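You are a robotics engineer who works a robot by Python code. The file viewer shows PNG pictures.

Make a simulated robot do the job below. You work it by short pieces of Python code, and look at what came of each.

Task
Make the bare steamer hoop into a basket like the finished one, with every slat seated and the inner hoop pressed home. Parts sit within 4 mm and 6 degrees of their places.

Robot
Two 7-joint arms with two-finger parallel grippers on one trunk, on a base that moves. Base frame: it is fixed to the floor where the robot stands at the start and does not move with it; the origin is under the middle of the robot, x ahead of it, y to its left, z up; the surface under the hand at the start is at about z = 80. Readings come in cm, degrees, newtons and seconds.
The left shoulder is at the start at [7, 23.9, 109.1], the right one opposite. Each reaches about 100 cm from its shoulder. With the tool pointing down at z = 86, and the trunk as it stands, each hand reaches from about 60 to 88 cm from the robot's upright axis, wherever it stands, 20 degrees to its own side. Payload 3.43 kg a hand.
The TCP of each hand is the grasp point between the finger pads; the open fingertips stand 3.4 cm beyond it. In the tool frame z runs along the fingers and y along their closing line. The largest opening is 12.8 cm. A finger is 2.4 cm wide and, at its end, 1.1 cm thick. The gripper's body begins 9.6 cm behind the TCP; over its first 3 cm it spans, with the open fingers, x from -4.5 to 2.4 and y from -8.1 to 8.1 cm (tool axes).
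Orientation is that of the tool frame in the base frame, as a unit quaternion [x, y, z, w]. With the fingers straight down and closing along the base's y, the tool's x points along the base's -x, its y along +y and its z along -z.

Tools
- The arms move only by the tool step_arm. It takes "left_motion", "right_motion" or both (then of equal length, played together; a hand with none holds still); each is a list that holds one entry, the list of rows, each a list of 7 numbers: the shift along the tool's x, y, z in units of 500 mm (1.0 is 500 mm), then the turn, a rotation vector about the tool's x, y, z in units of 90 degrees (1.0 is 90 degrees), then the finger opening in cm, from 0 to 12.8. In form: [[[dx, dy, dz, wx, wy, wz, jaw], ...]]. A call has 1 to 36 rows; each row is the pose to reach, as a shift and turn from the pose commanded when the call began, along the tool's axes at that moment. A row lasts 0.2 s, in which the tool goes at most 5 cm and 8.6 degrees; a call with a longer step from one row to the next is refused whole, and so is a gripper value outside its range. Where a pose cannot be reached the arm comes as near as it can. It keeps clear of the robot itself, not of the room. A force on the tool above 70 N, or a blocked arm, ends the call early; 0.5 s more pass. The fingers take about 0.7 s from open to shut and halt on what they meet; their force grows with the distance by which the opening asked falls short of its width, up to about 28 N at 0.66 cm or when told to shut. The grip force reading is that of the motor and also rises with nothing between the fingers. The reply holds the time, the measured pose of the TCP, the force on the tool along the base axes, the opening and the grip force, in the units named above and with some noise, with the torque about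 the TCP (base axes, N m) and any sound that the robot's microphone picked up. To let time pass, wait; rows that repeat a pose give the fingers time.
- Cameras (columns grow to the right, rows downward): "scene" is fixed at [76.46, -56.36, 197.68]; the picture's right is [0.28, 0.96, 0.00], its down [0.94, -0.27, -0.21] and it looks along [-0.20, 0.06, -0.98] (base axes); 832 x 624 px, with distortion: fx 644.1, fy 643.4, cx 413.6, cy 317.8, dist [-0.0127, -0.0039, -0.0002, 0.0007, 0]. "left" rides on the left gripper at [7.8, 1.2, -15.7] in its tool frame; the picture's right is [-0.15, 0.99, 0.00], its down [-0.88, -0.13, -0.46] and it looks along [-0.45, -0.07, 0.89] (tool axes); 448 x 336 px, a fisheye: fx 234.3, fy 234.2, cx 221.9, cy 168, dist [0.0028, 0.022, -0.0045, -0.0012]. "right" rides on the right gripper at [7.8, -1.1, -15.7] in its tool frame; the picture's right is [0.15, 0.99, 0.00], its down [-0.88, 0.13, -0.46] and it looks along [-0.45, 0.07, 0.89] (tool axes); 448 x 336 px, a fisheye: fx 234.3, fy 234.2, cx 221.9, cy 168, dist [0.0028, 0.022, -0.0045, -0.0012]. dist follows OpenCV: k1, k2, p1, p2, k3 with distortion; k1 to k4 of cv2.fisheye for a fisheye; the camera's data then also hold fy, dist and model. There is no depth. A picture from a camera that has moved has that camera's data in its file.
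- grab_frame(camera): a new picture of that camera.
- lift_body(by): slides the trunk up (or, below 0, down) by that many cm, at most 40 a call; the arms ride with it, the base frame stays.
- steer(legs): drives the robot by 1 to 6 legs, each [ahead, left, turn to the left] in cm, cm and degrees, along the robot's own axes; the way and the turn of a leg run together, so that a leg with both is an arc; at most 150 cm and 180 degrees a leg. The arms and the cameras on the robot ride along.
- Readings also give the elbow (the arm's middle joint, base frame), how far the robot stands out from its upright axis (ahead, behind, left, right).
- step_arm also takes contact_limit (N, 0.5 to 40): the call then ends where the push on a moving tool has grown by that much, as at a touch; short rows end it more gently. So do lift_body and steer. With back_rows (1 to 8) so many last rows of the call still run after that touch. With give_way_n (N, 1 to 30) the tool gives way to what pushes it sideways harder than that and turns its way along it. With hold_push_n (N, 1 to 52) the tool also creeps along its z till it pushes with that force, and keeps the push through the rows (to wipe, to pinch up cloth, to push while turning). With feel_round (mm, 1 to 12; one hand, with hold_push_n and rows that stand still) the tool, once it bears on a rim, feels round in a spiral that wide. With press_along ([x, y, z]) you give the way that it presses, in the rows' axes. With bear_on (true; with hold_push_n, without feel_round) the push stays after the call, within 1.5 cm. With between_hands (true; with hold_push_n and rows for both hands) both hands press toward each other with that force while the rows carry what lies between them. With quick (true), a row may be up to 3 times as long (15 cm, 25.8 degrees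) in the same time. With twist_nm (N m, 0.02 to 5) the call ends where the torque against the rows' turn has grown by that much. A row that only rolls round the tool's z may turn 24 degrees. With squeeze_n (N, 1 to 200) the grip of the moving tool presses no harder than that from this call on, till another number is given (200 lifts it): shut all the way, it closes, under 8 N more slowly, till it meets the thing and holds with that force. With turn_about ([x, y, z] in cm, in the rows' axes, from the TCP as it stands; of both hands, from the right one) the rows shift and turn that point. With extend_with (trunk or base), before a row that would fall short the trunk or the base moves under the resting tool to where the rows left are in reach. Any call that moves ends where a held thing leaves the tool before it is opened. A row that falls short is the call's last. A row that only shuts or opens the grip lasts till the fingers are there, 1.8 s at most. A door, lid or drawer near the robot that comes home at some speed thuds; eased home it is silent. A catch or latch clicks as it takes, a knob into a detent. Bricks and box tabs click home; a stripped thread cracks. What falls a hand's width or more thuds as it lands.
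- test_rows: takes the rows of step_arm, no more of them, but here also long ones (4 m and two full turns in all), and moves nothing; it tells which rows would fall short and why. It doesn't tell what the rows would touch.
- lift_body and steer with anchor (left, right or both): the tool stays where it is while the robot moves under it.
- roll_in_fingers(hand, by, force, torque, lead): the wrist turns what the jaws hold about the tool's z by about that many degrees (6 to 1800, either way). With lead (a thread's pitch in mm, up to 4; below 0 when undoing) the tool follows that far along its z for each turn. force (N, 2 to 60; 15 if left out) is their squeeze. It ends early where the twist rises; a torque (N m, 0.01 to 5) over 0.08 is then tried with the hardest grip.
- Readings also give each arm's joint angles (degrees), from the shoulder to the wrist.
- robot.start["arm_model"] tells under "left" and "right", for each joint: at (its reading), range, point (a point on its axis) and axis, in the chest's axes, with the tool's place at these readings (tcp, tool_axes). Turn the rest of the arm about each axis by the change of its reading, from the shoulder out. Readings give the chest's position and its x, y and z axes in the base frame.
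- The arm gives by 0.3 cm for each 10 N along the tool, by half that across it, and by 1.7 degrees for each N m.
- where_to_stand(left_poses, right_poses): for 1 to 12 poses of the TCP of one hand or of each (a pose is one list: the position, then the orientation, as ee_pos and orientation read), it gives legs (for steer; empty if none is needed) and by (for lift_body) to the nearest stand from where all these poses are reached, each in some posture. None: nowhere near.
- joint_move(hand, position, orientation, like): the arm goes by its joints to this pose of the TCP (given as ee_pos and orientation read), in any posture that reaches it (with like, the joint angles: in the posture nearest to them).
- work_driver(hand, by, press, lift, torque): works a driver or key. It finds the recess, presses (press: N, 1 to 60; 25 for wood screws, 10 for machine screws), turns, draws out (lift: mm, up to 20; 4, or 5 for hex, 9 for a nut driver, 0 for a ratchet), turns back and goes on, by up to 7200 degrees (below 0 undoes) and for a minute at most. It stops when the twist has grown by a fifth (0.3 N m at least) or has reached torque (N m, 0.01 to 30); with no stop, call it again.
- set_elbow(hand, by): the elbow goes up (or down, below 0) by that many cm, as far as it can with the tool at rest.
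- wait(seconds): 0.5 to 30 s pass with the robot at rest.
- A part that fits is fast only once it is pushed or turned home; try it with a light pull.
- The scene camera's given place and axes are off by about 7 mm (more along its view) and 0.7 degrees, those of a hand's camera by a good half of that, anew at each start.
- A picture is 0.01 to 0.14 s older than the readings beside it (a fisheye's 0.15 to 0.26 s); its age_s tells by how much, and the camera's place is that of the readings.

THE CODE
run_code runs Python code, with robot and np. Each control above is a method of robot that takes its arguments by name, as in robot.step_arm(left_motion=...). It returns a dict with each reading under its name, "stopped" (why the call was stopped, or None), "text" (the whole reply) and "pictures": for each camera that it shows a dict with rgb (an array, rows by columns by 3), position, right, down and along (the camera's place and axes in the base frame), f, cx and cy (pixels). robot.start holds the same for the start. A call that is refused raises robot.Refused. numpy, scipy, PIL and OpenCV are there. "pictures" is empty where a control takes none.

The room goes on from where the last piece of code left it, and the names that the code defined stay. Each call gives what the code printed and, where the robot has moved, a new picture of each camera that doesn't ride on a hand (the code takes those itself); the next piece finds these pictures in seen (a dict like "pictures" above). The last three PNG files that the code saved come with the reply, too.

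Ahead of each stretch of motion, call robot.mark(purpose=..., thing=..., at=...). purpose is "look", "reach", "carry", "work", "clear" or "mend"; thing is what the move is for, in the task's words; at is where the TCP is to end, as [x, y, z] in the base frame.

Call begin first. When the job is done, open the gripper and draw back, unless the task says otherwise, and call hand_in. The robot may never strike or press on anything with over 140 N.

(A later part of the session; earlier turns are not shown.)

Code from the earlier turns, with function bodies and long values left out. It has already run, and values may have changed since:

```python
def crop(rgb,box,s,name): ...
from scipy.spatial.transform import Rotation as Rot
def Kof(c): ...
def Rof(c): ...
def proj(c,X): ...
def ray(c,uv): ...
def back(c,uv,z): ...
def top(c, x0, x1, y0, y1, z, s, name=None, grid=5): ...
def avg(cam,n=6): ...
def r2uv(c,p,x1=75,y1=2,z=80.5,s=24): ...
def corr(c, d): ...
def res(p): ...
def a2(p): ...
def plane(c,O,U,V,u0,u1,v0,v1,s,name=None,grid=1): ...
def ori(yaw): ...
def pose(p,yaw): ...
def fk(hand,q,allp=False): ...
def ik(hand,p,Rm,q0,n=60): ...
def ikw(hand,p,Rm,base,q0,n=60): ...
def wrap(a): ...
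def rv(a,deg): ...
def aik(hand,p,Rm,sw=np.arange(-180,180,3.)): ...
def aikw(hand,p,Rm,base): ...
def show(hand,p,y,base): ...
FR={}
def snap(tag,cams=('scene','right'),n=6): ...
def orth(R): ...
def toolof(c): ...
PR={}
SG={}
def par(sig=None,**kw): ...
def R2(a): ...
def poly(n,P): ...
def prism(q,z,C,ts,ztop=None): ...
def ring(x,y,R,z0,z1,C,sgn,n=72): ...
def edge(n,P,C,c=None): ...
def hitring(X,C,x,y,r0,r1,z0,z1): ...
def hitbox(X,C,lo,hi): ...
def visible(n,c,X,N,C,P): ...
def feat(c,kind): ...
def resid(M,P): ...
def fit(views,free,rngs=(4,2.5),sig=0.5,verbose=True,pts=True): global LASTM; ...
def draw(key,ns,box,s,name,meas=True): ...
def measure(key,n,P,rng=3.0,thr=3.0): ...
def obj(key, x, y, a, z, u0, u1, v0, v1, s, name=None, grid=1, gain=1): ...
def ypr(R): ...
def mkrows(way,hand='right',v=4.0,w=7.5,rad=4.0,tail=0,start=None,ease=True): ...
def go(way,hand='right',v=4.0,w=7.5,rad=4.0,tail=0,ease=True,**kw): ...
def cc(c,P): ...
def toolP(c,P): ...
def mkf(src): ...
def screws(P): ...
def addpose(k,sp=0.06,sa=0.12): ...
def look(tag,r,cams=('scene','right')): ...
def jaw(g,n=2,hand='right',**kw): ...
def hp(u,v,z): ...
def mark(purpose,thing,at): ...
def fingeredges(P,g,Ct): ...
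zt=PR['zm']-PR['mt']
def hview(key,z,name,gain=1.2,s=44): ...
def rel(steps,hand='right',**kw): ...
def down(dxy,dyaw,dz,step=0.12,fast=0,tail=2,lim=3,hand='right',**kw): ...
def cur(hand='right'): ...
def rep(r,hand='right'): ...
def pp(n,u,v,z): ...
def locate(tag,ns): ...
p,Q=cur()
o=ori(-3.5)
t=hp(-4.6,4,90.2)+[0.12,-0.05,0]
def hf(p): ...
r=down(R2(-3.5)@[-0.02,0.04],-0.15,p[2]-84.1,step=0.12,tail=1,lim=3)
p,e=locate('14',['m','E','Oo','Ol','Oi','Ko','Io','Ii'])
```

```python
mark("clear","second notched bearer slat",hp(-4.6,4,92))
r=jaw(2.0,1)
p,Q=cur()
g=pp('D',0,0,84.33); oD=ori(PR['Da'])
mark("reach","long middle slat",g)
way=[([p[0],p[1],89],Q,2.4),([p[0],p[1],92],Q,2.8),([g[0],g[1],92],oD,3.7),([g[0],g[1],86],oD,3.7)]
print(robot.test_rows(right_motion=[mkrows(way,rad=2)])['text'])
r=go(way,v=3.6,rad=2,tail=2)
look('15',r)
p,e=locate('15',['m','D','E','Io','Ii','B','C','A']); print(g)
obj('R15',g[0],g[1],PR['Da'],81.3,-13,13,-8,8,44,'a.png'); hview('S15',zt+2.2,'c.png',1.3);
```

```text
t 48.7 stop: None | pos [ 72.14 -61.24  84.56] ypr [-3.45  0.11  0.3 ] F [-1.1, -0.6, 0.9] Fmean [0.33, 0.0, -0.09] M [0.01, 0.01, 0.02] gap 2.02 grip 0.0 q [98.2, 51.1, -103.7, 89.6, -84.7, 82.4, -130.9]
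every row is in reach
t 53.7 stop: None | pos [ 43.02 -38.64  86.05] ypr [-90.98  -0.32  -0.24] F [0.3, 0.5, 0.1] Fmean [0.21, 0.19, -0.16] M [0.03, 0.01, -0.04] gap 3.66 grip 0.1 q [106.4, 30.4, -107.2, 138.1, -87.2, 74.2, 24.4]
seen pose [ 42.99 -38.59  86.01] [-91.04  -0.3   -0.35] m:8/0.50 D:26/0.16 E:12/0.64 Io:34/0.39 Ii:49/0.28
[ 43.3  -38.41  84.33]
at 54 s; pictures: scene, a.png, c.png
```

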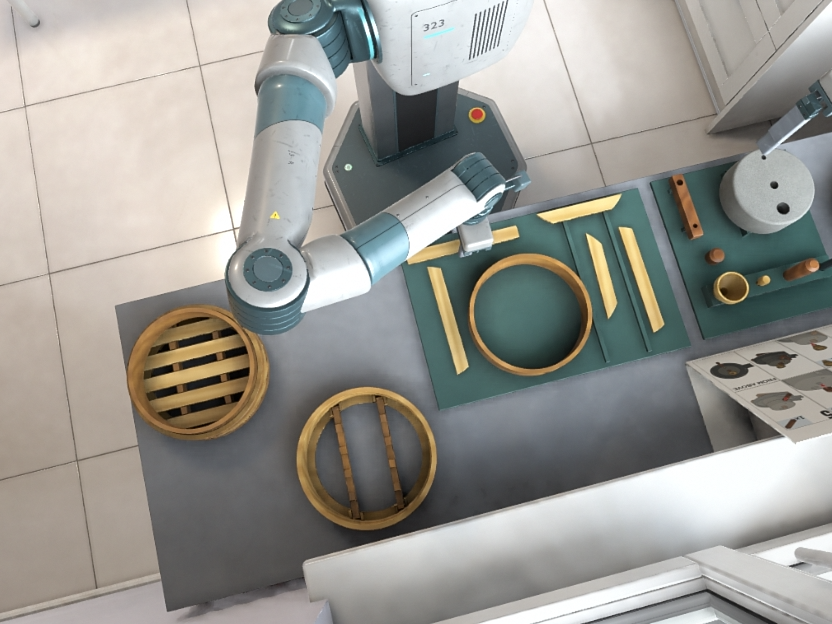

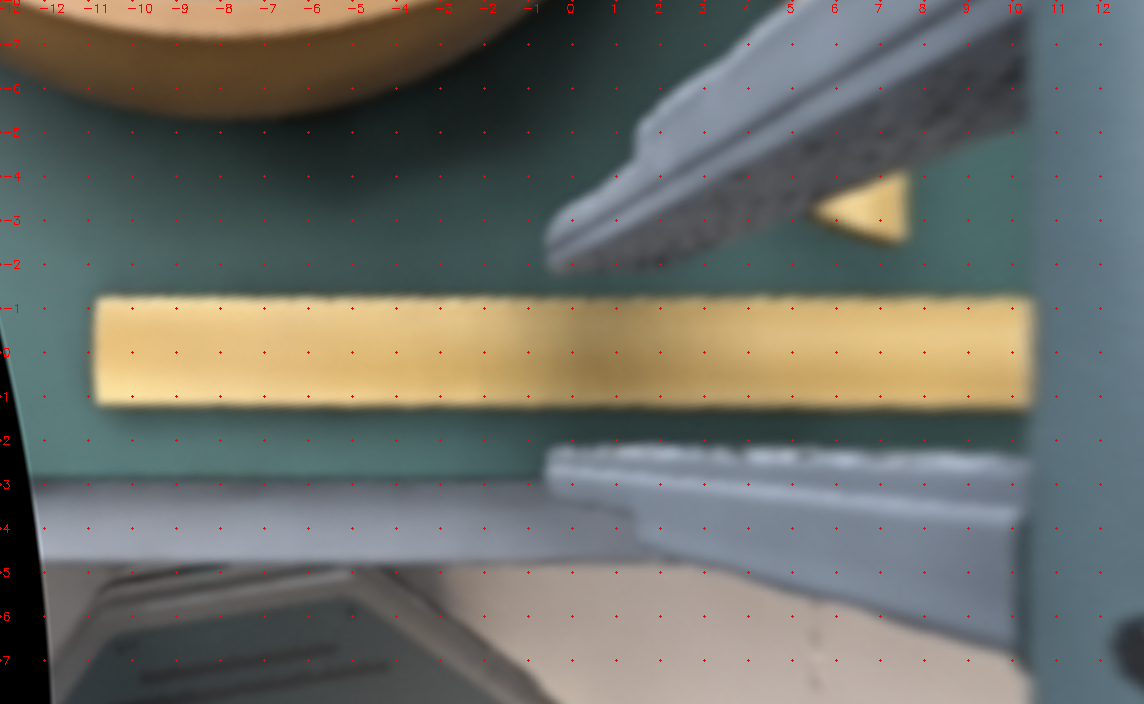

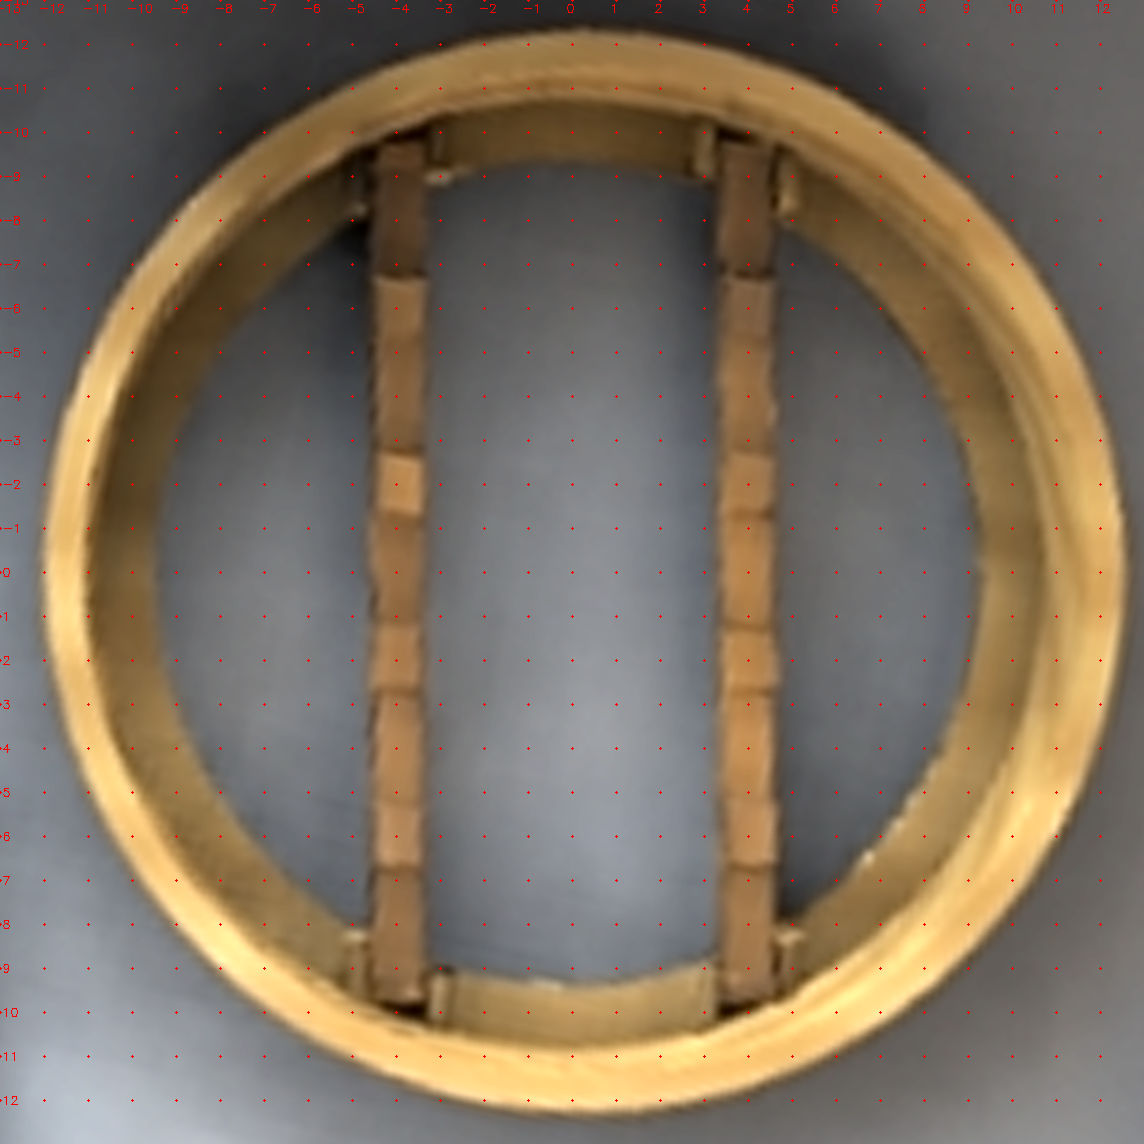

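```python
def fix(e,yaw,k=0.8): return [-e[2]*k,-e[1]*k,float(wrap(yaw-e[0]))*k]
r=down((g[:2]-p[:2])*0.9,fix(e,PR['Da']),p[2]-83.9,step=0.1,fast=1.2,tail=0,lim=2.5)
look('16',r)
p,e=locate('16',['m','D','E','Io','Ii']); print(g)
```

```text
t 56.3 stop: stopped in row 10 (right hand): the force on the tool changed by as much as was asked; the commanded pose now lies on the row's line, as far along as the tool got | pos [ 43.56 -38.34  84.27] ypr [-91.51   0.03   0.35] F [-0.7, 0.7, -0.2] Fmean None M [0.02, -0.02, 0.02] gap 3.66 grip 0.0 q [104.0, 30.5, -108.1, 137.0, -89.9, 73.5, 24.4]
seen pose [ 43.5  -38.33  84.27] [-91.61   0.1    0.24] m:6/0.63 D:19/0.18 E:5/1.17 Io:33/0.41 Ii:43/0.28
[ 43.3  -38.41  84.33]
at 56 s; pictures: scene
```

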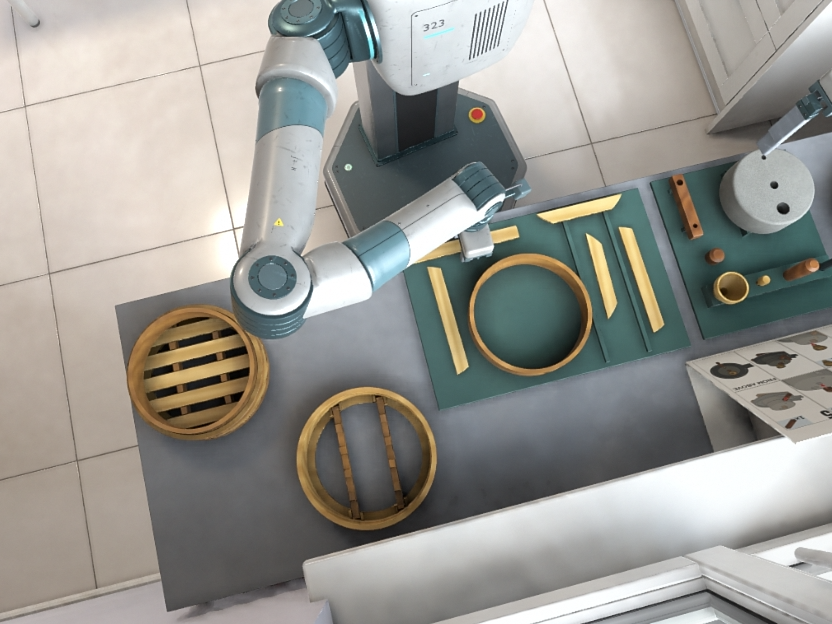

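```python
r=jaw(0)
look('17',r)
p,e=locate('17',['m','E','Io','Ii'])
HELD={}
def inhand(n,tag,scene=True):
    for k in 'xy': SG[n+k]=(PR[n+k],0.5)
    SG[n+'a']=(PR[n+'a'],1.5)
    fit({'R'+tag:[n]},[n+'x',n+'y',n+'a'],rngs=(6,3,2),pts=False)
    p,R=toolP(FR['R'+tag],PR); z=poly(n,PR)[1]
    Rs=Rot.from_euler('z',PR[n+'a'],degrees=True).as_matrix()
    HELD.update(n=n,t=R.T@(np.array([PR[n+'x'],PR[n+'y'],z[0]])-p),R=R.T@Rs,tag=tag)
    print('in tool',HELD['t'],'yaw off',wrap(2*(PR[n+'a']-ypr(Rot.from_matrix(R))[0]))/2)
inhand('D','17')
assert 2.1<r['right_finger_gap']<2.7
mark("carry","long middle slat",hp(0,0,85.5))
p,Q=cur(); oS_=ori(-93.5); t=hp(0,0,90.0)
r=go([([p[0],p[1],88],Q,0),([p[0],p[1]-2,92.5],Q,0),([t[0],t[1],92.5],oS_,0),(t,oS_,0)],v=3.2,w=7,rad=2.5,tail=2)
look('18',r)
p,e=locate('18',['m','E','Oo','Ol','Oi','Ko']); print(hf(p))
def heldpose(tag):
    p,R=toolP(FR['R'+tag],PR); c=p+R@HELD['t']; Rs=R@HELD['R']; a=np.degrees(np.arctan2(Rs[1,0],Rs[0,0]))
    print('slat in hoop frame',hf(c),'bottom z %.2f'%c[2],'yaw off %.2f'%(wrap(2*(a-PR['Oa']+90))/2)); return hf(c),c[2],wrap(2*(a-PR['Oa']+90))/2
c,z,a=heldpose('18')
hview('R18',z+.45,'a.png'); hview('S18',z+.45,'c.png',1.3); crop(FR['R18']['rgb'],(0,0,448,336),3,'b.png')
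```

```text
t 57.1 stop: None | pos [ 43.54 -38.32  84.28] ypr [-91.6    0.08   0.41] F [1.8, -0.9, 2.0] Fmean [0.21, -0.52, 0.71] M [0.02, -0.04, -0.02] gap 2.29 grip 28.4 q [104.0, 30.4, -108.1, 137.0, -89.9, 73.5, 24.4]
seen pose [ 43.54 -38.34  84.24] [-91.6    0.06   0.3 ] m:7/0.40 E:4/1.31 Io:33/0.45 Ii:43/0.26
Dx=43.53(0.02)  Dy=-38.42(0.02)  Da=-91.55(0.17)
R17 D:15/0.07
in tool [-0.11 -0.01  3.36] yaw off 0.04562506083182427
t 62.3 stop: None | pos [ 76.16 -65.47  90.15] ypr [-93.34  -0.13  -0.18] F [0.9, 0.1, -0.3] Fmean [0.21, 0.11, -0.38] M [0.04, -0.02, 0.0] gap 2.29 grip 27.7 q [104.0, 49.4, -106.1, 77.8, -80.4, 86.5, -51.6]
seen pose [ 76.09 -65.57  90.08] [-93.43  -0.24  -0.35] m:3/0.17 Oo:52/0.14 Ol:41/0.59 Ko:7/0.33
[-0.15 -0.1 ]
slat in hoop frame [-0.14 -0.23] bottom z 86.72 yaw off 0.12
at 62 s; pictures: scene, a.png, c.png, b.png
```

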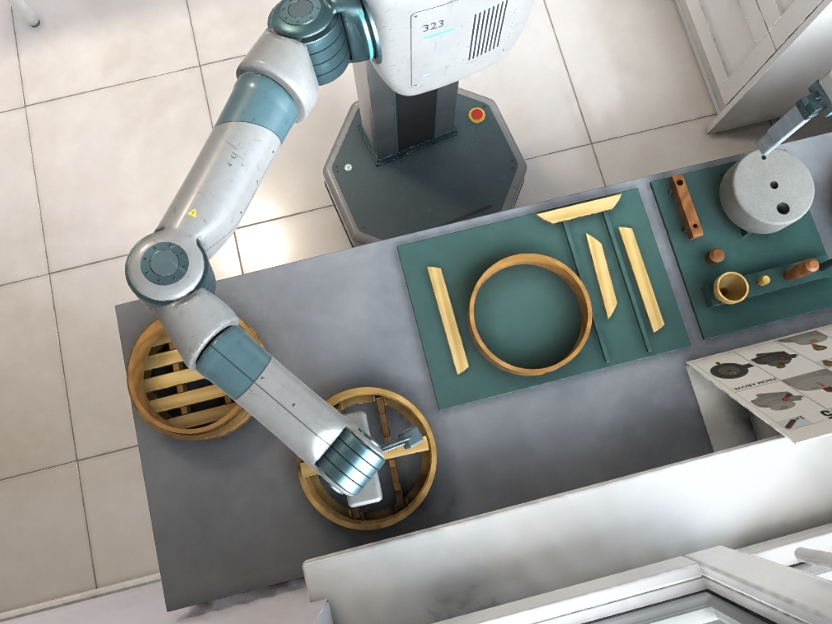

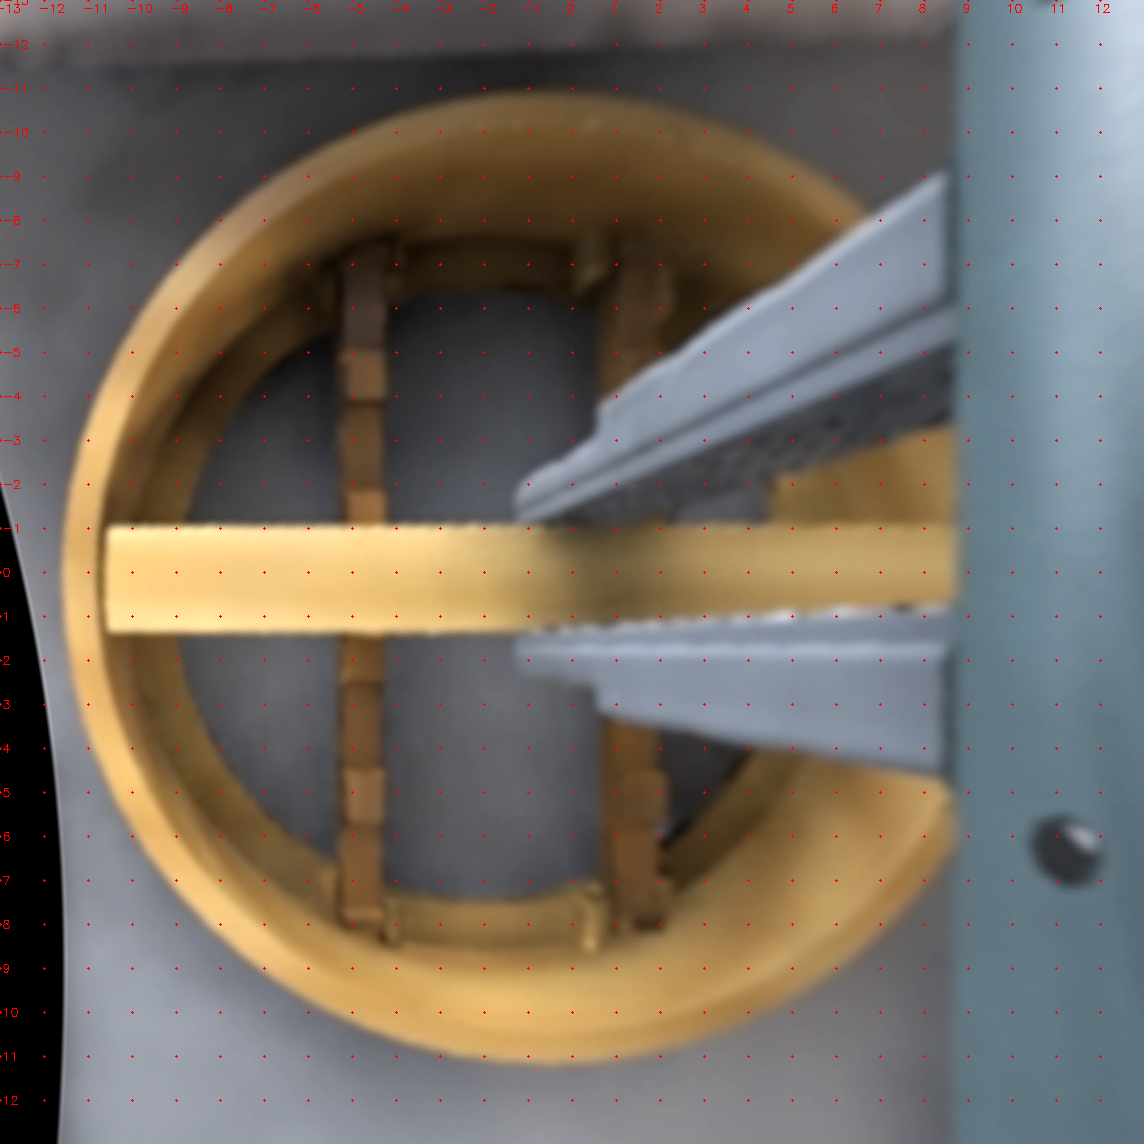

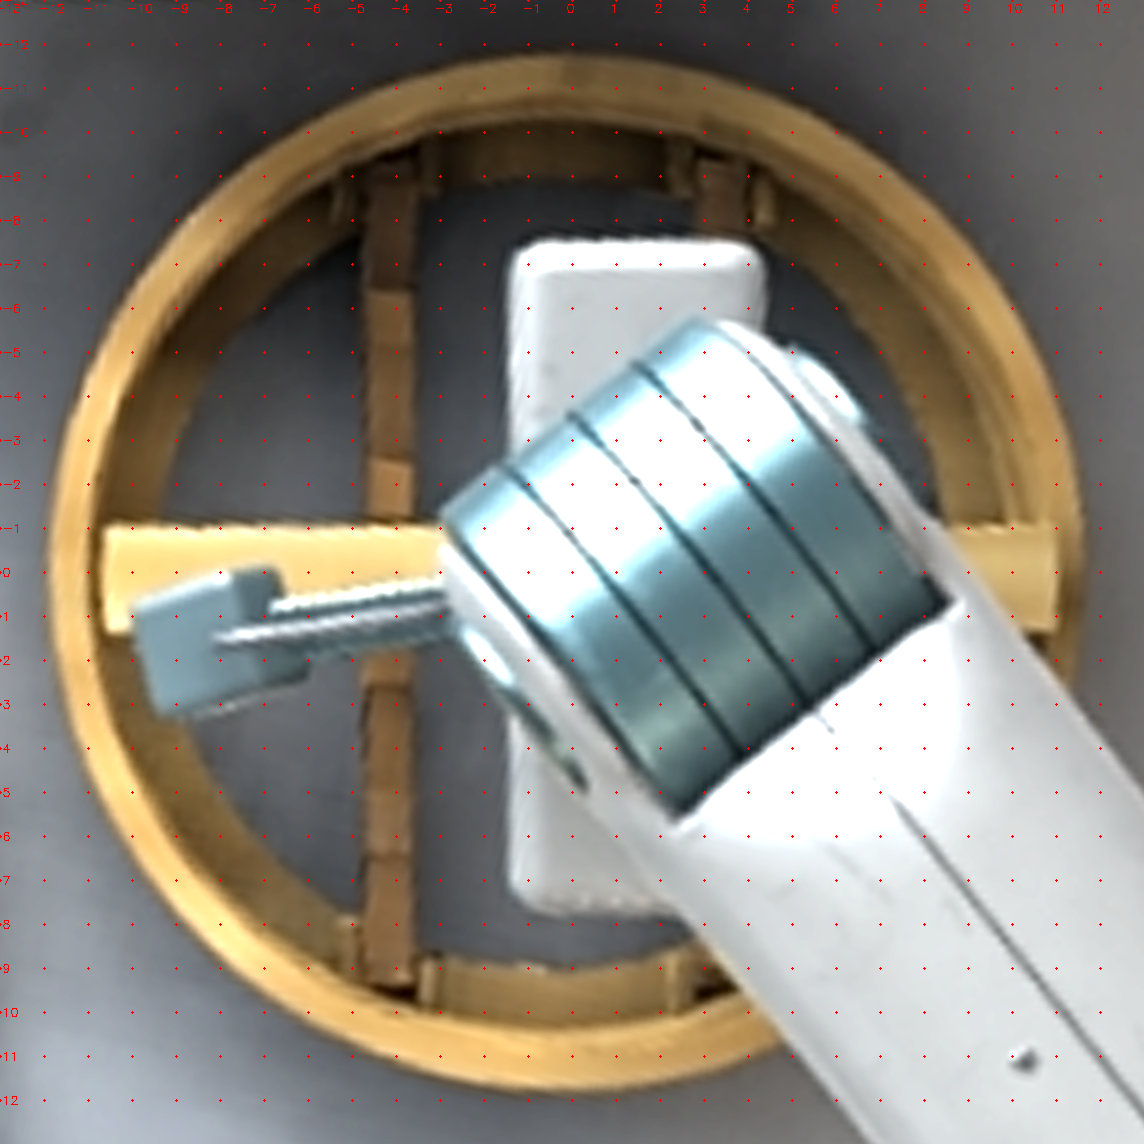

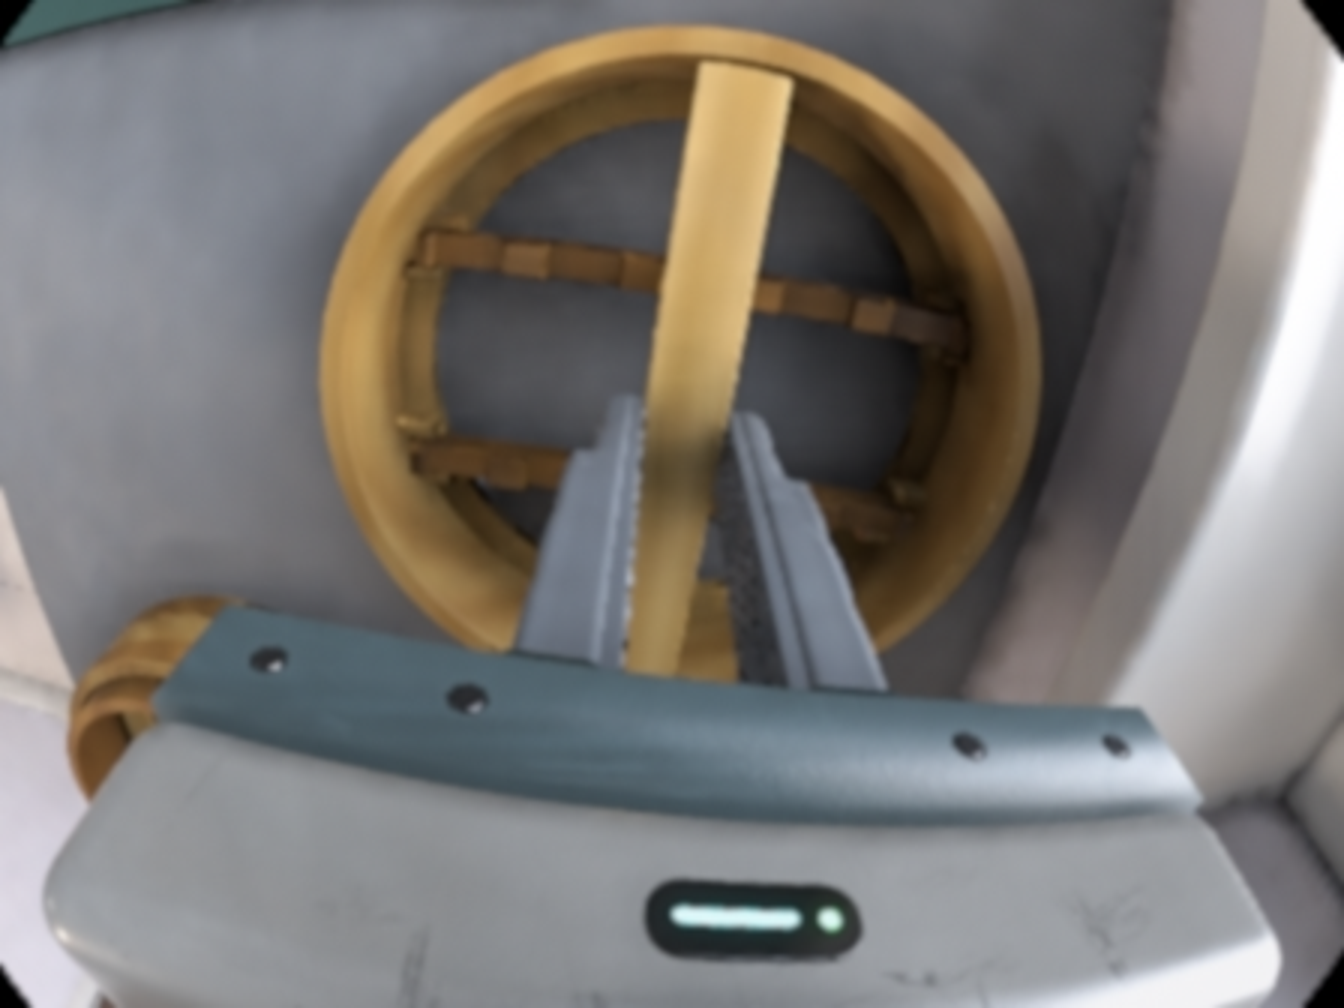

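```python
Sc=cc(FR['S0'],PR); k=cc(FR['R18'],PR)
vs=ray(Sc,[a2((912,280)),a2((1319,174))]); nS=np.cross(vs[0],vs[1])
for nm,pts in (('lower',[(1252,130),(1190,400),(1110,640)]),('upper',[(1300,130),(1230,400),(1150,640)])):
    v=ray(k,(np.array(pts)+.5)/3-.5); t=((Sc['position']-k['position'])@nS)/(v@nS); print(nm,(k['position']+v*t[:,None]).ravel())
r=down(R2(-3.5)@[0.06,0.17],fix(e,-93.55,0.5),0.6,step=0.15,tail=2,lim=3)
HL=['m','Oo','Ol','Oi','Ko']
look('19',r); p,e=locate('19',HL); c,z,a=heldpose('19')
hview('R19',z+.45,'a.png'); hview('S19',z+.45,'c.png',1.3);
```

```text
lower [ 90.29 -53.23  90.    90.03 -61.09  90.42  89.7  -68.63  91.45]
upper [ 90.03 -53.2   92.05  89.83 -60.47  92.12  89.52 -67.35  93.13]
t 63.7 stop: None | pos [ 76.28 -65.39  89.56] ypr [-93.38  -0.11  -0.18] F [0.7, 0.4, 0.3] Fmean [-0.43, 0.23, -0.1] M [0.01, 0.01, 0.05] gap 2.29 grip 28.2 q [103.4, 49.3, -106.1, 77.9, -80.6, 86.0, -51.4]
seen pose [ 76.11 -65.32  89.59] [-93.45  -0.13  -0.4 ] m:3/0.32 Oo:51/0.12 Ol:42/0.48 Ko:9/0.30
slat in hoop frame [-0.15  0.02] bottom z 86.23 yaw off 0.09
at 64 s; pictures: scene, a.png, c.png
```

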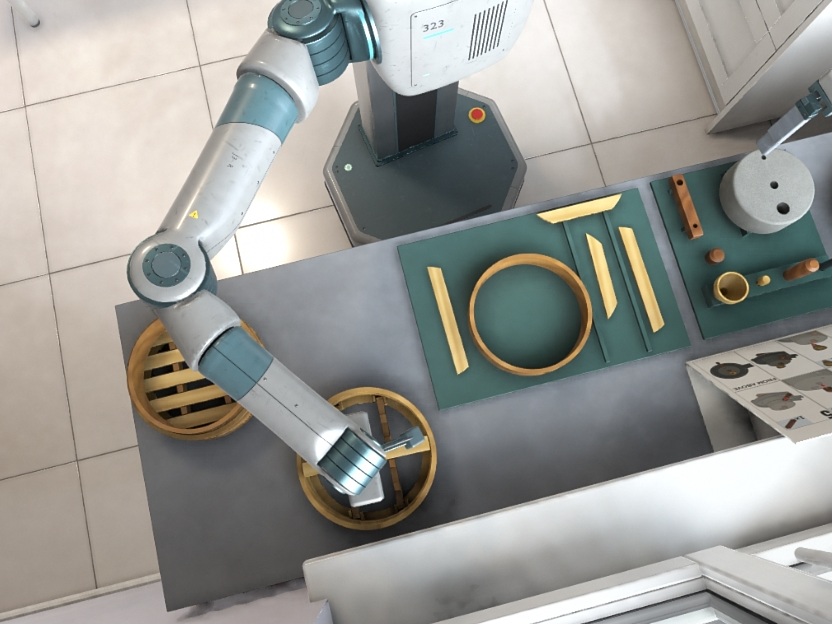

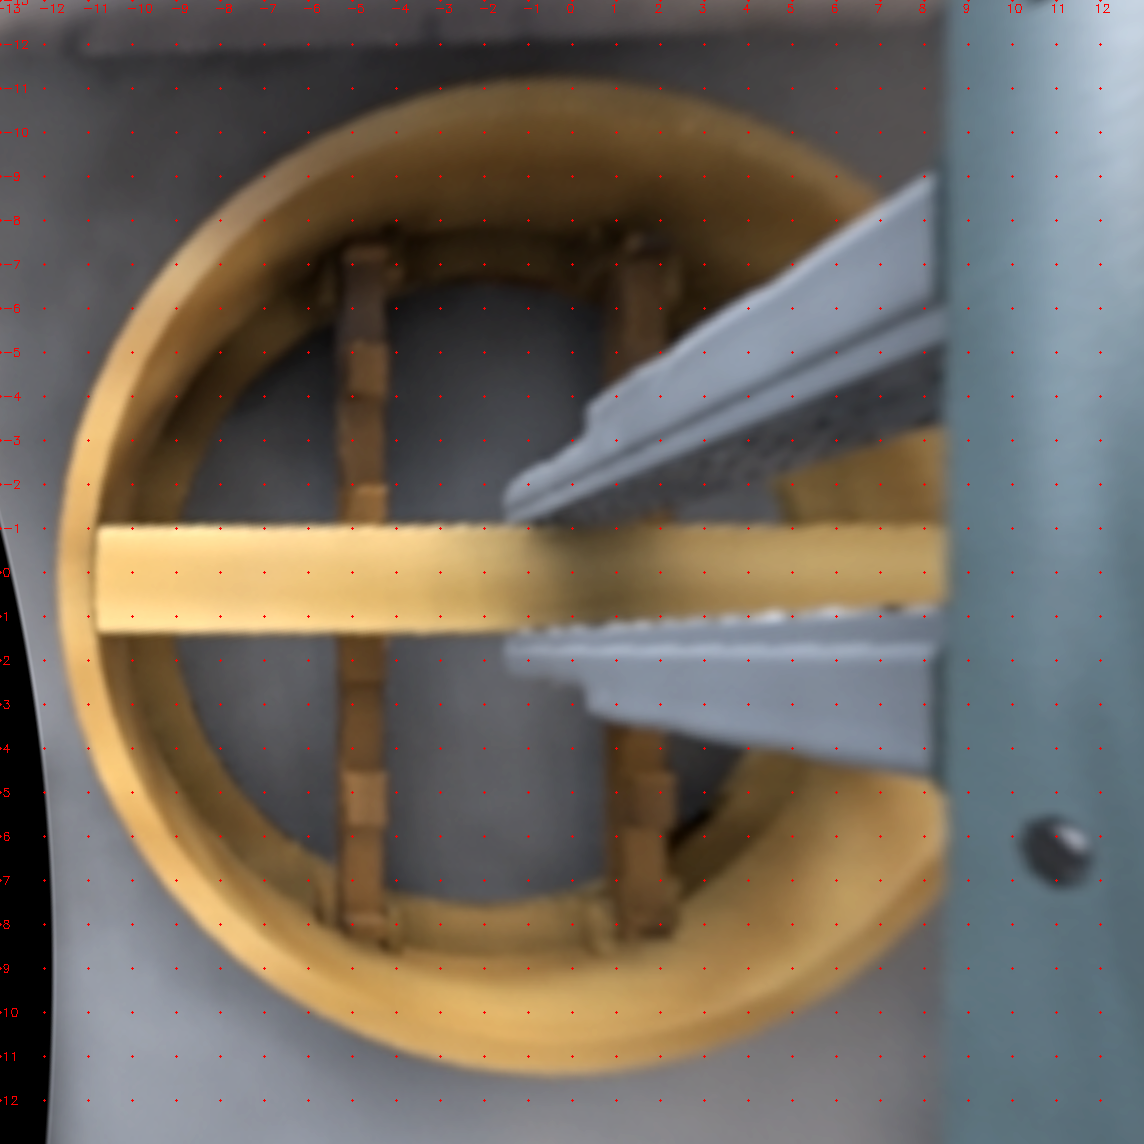

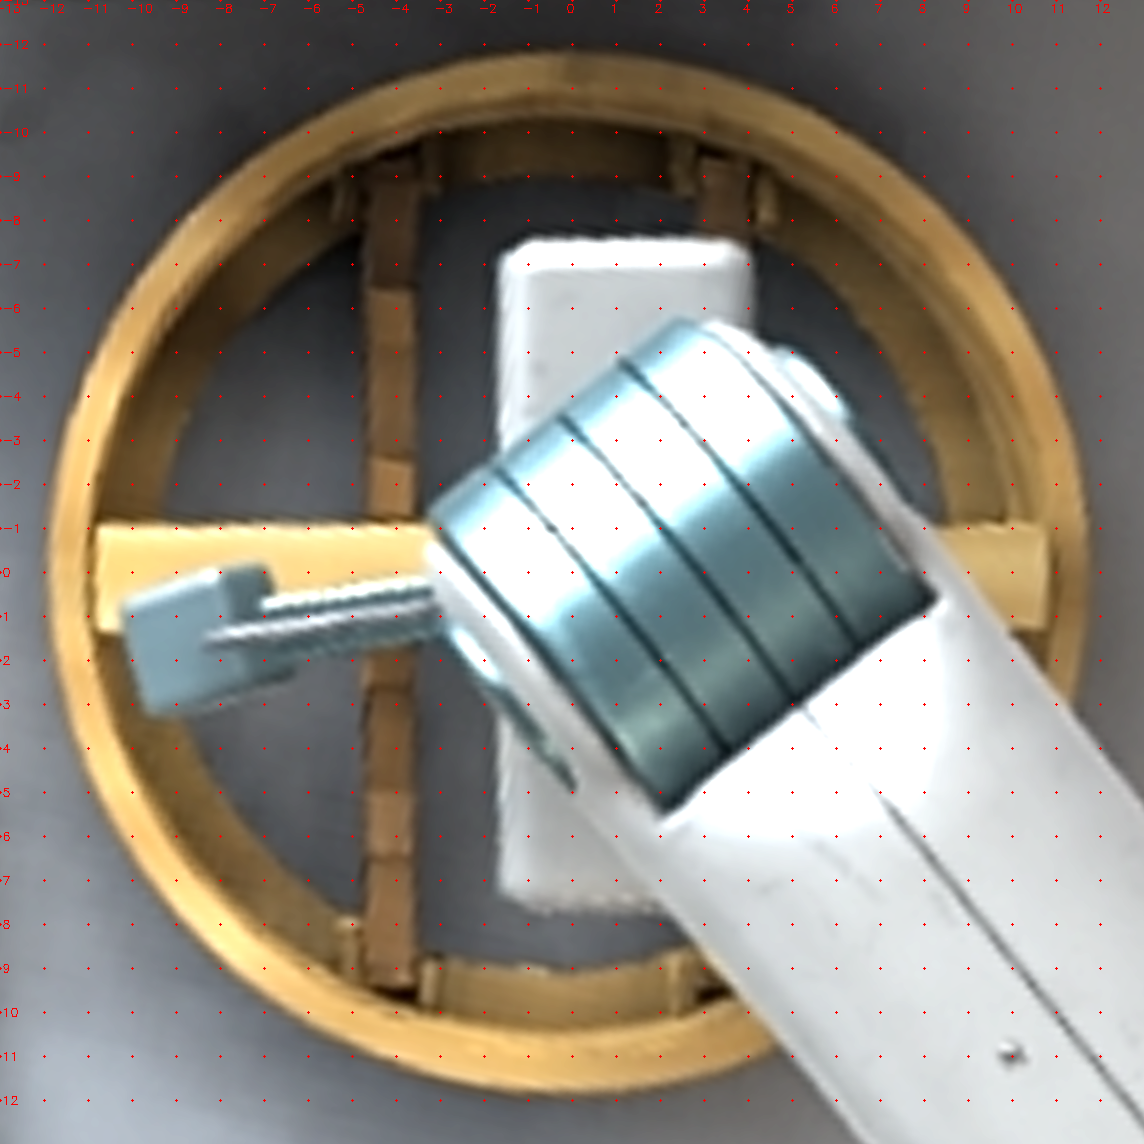

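```python
r=down(R2(-3.5)@[0.1,-0.05],[0.1,0,-0.05],z-83.0,step=0.25,tail=2,lim=2.5)
look('20',r); p,e=locate('20',HL); c,z,a=heldpose('20')
hview('R20',z+.45,'a.png'); hview('S20',z+.45,'c.png',1.3);
```

```text
t 67.1 stop: None | pos [ 76.25 -65.22  86.41] ypr [-93.39  -0.12  -0.18] F [-0.5, 0.0, -0.6] Fmean [0.28, -0.02, -0.33] M [0.04, 0.03, 0.04] gap 2.29 grip 27.9 q [101.4, 49.1, -107.9, 78.2, -81.1, 82.4, -51.2]
seen pose [ 76.13 -65.27  86.35] [-93.49  -0.09  -0.41] m:1/0.11 Oo:42/0.19 Ol:42/0.55 Ko:5/0.24
slat in hoop frame [-0.13  0.07] bottom z 82.99 yaw off 0.06
at 67 s; pictures: scene, a.png, c.png
```

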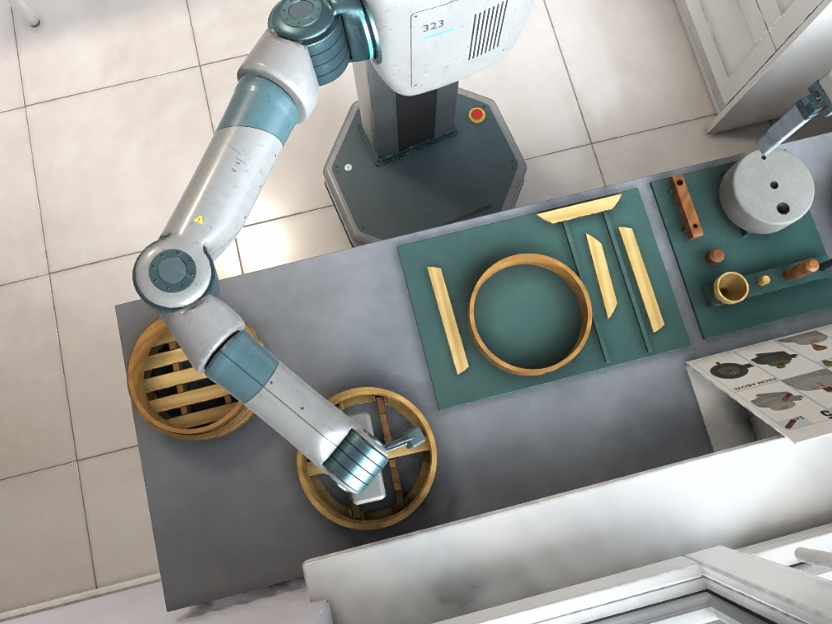

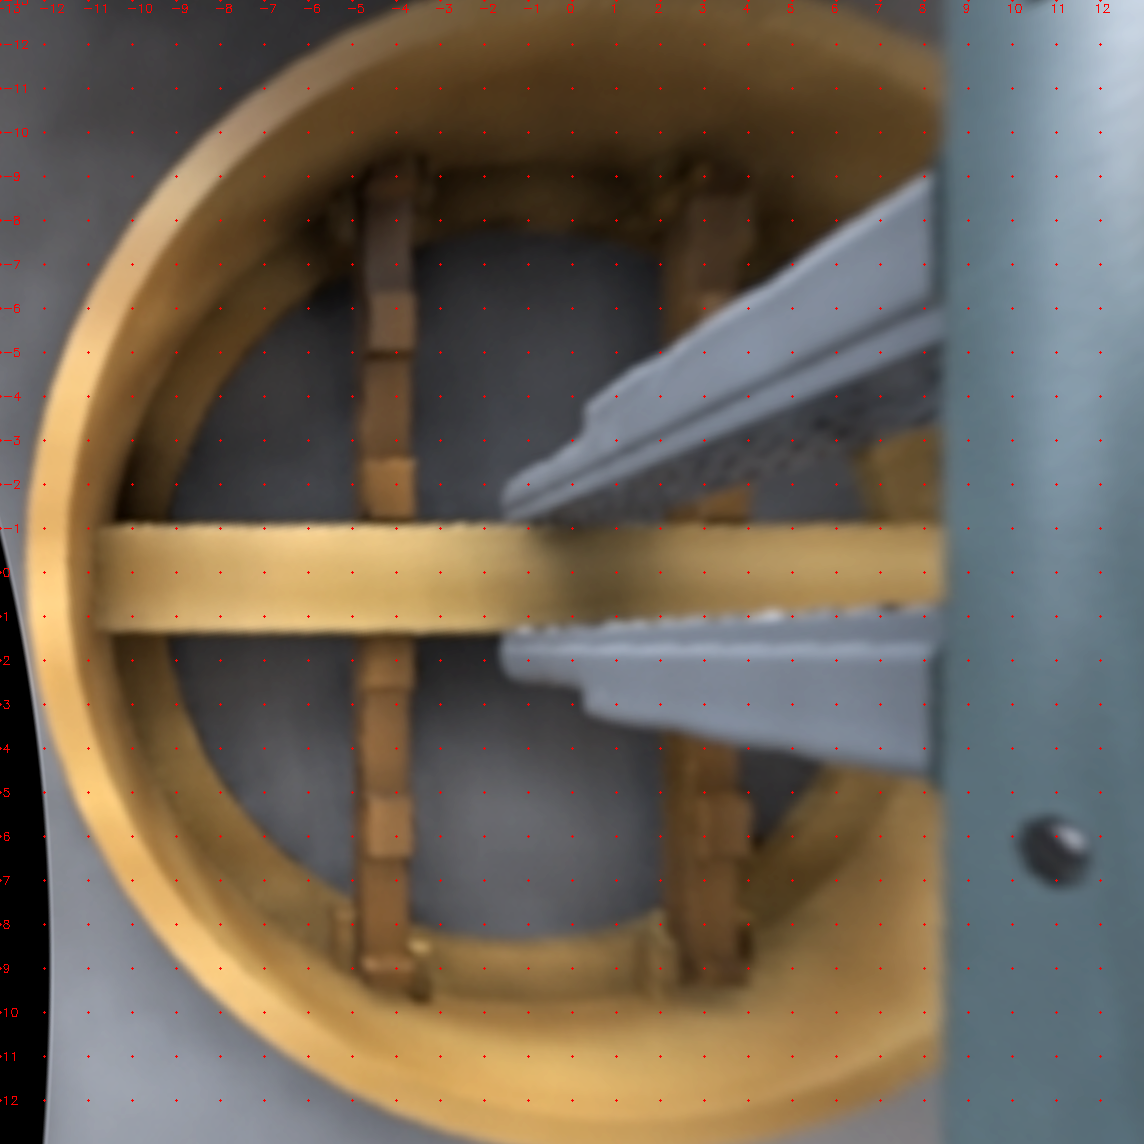

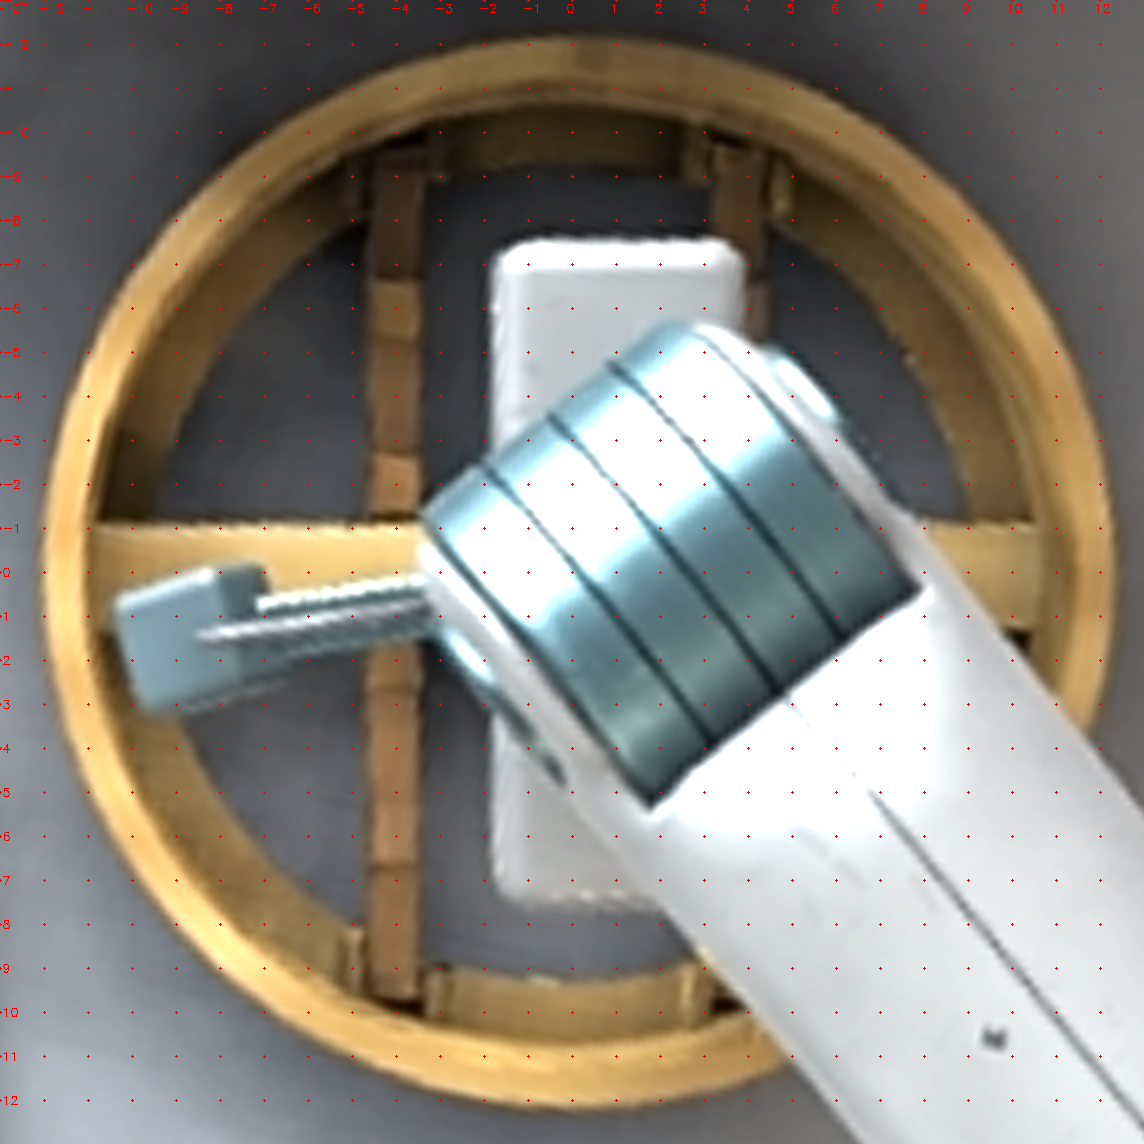

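```python
r=down(R2(-3.5)@[0.15,-0.05],0,0.2,step=0.1,tail=2,lim=2.5)
look('21',r); p,e=locate('21',HL); c,z,a=heldpose('21')
if abs(c[0]-0.01)<0.08 and abs(a)<0.6 and r['stopped'] is None:
    r=down((0,0),0,z-81.7,step=0.1,tail=0,lim=3)
    look('21',r); p,e=locate('21',HL); c,z,a=heldpose('21')
hview('R21',z+.45,'a.png'); hview('S21',z+.45,'c.png',1.3);
```

```text
t 68.1 stop: None | pos [ 76.35 -65.24  86.07] ypr [-93.43  -0.15  -0.17] F [-0.3, 0.1, 0.2] Fmean [0.26, 0.38, -0.23] M [0.03, 0.0, 0.02] gap 2.29 grip 27.2 q [101.1, 49.1, -107.9, 77.8, -81.1, 82.2, -51.4]
seen pose [ 76.2  -65.36  86.07] [-93.54  -0.08  -0.35] m:1/0.08 Oo:40/0.20 Ol:41/0.55 Ko:5/0.13
slat in hoop frame [-0.05 -0.01] bottom z 82.71 yaw off 0.00
t 70.3 stop: stopped in row 8 (right hand): the force on the tool changed by as much as was asked; the commanded pose now lies on the row's line, as far along as the tool got | pos [ 76.32 -65.42  85.7 ] ypr [-93.4   -0.07   0.03] F [0.1, -0.1, 0.9] Fmean None M [-0.05, -0.02, -0.01] gap 2.29 grip 27.9 q [100.7, 49.3, -107.8, 77.9, -81.2, 81.8, -51.5]
seen pose [ 76.22 -65.4   85.67] [-93.6    0.    -0.03] Oo:40/0.21 Ol:40/0.50 Ko:5/0.14
slat in hoop frame [-0.04 -0.03] bottom z 82.31 yaw off -0.05
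at 70 s; pictures: scene, a.png, c.png
```

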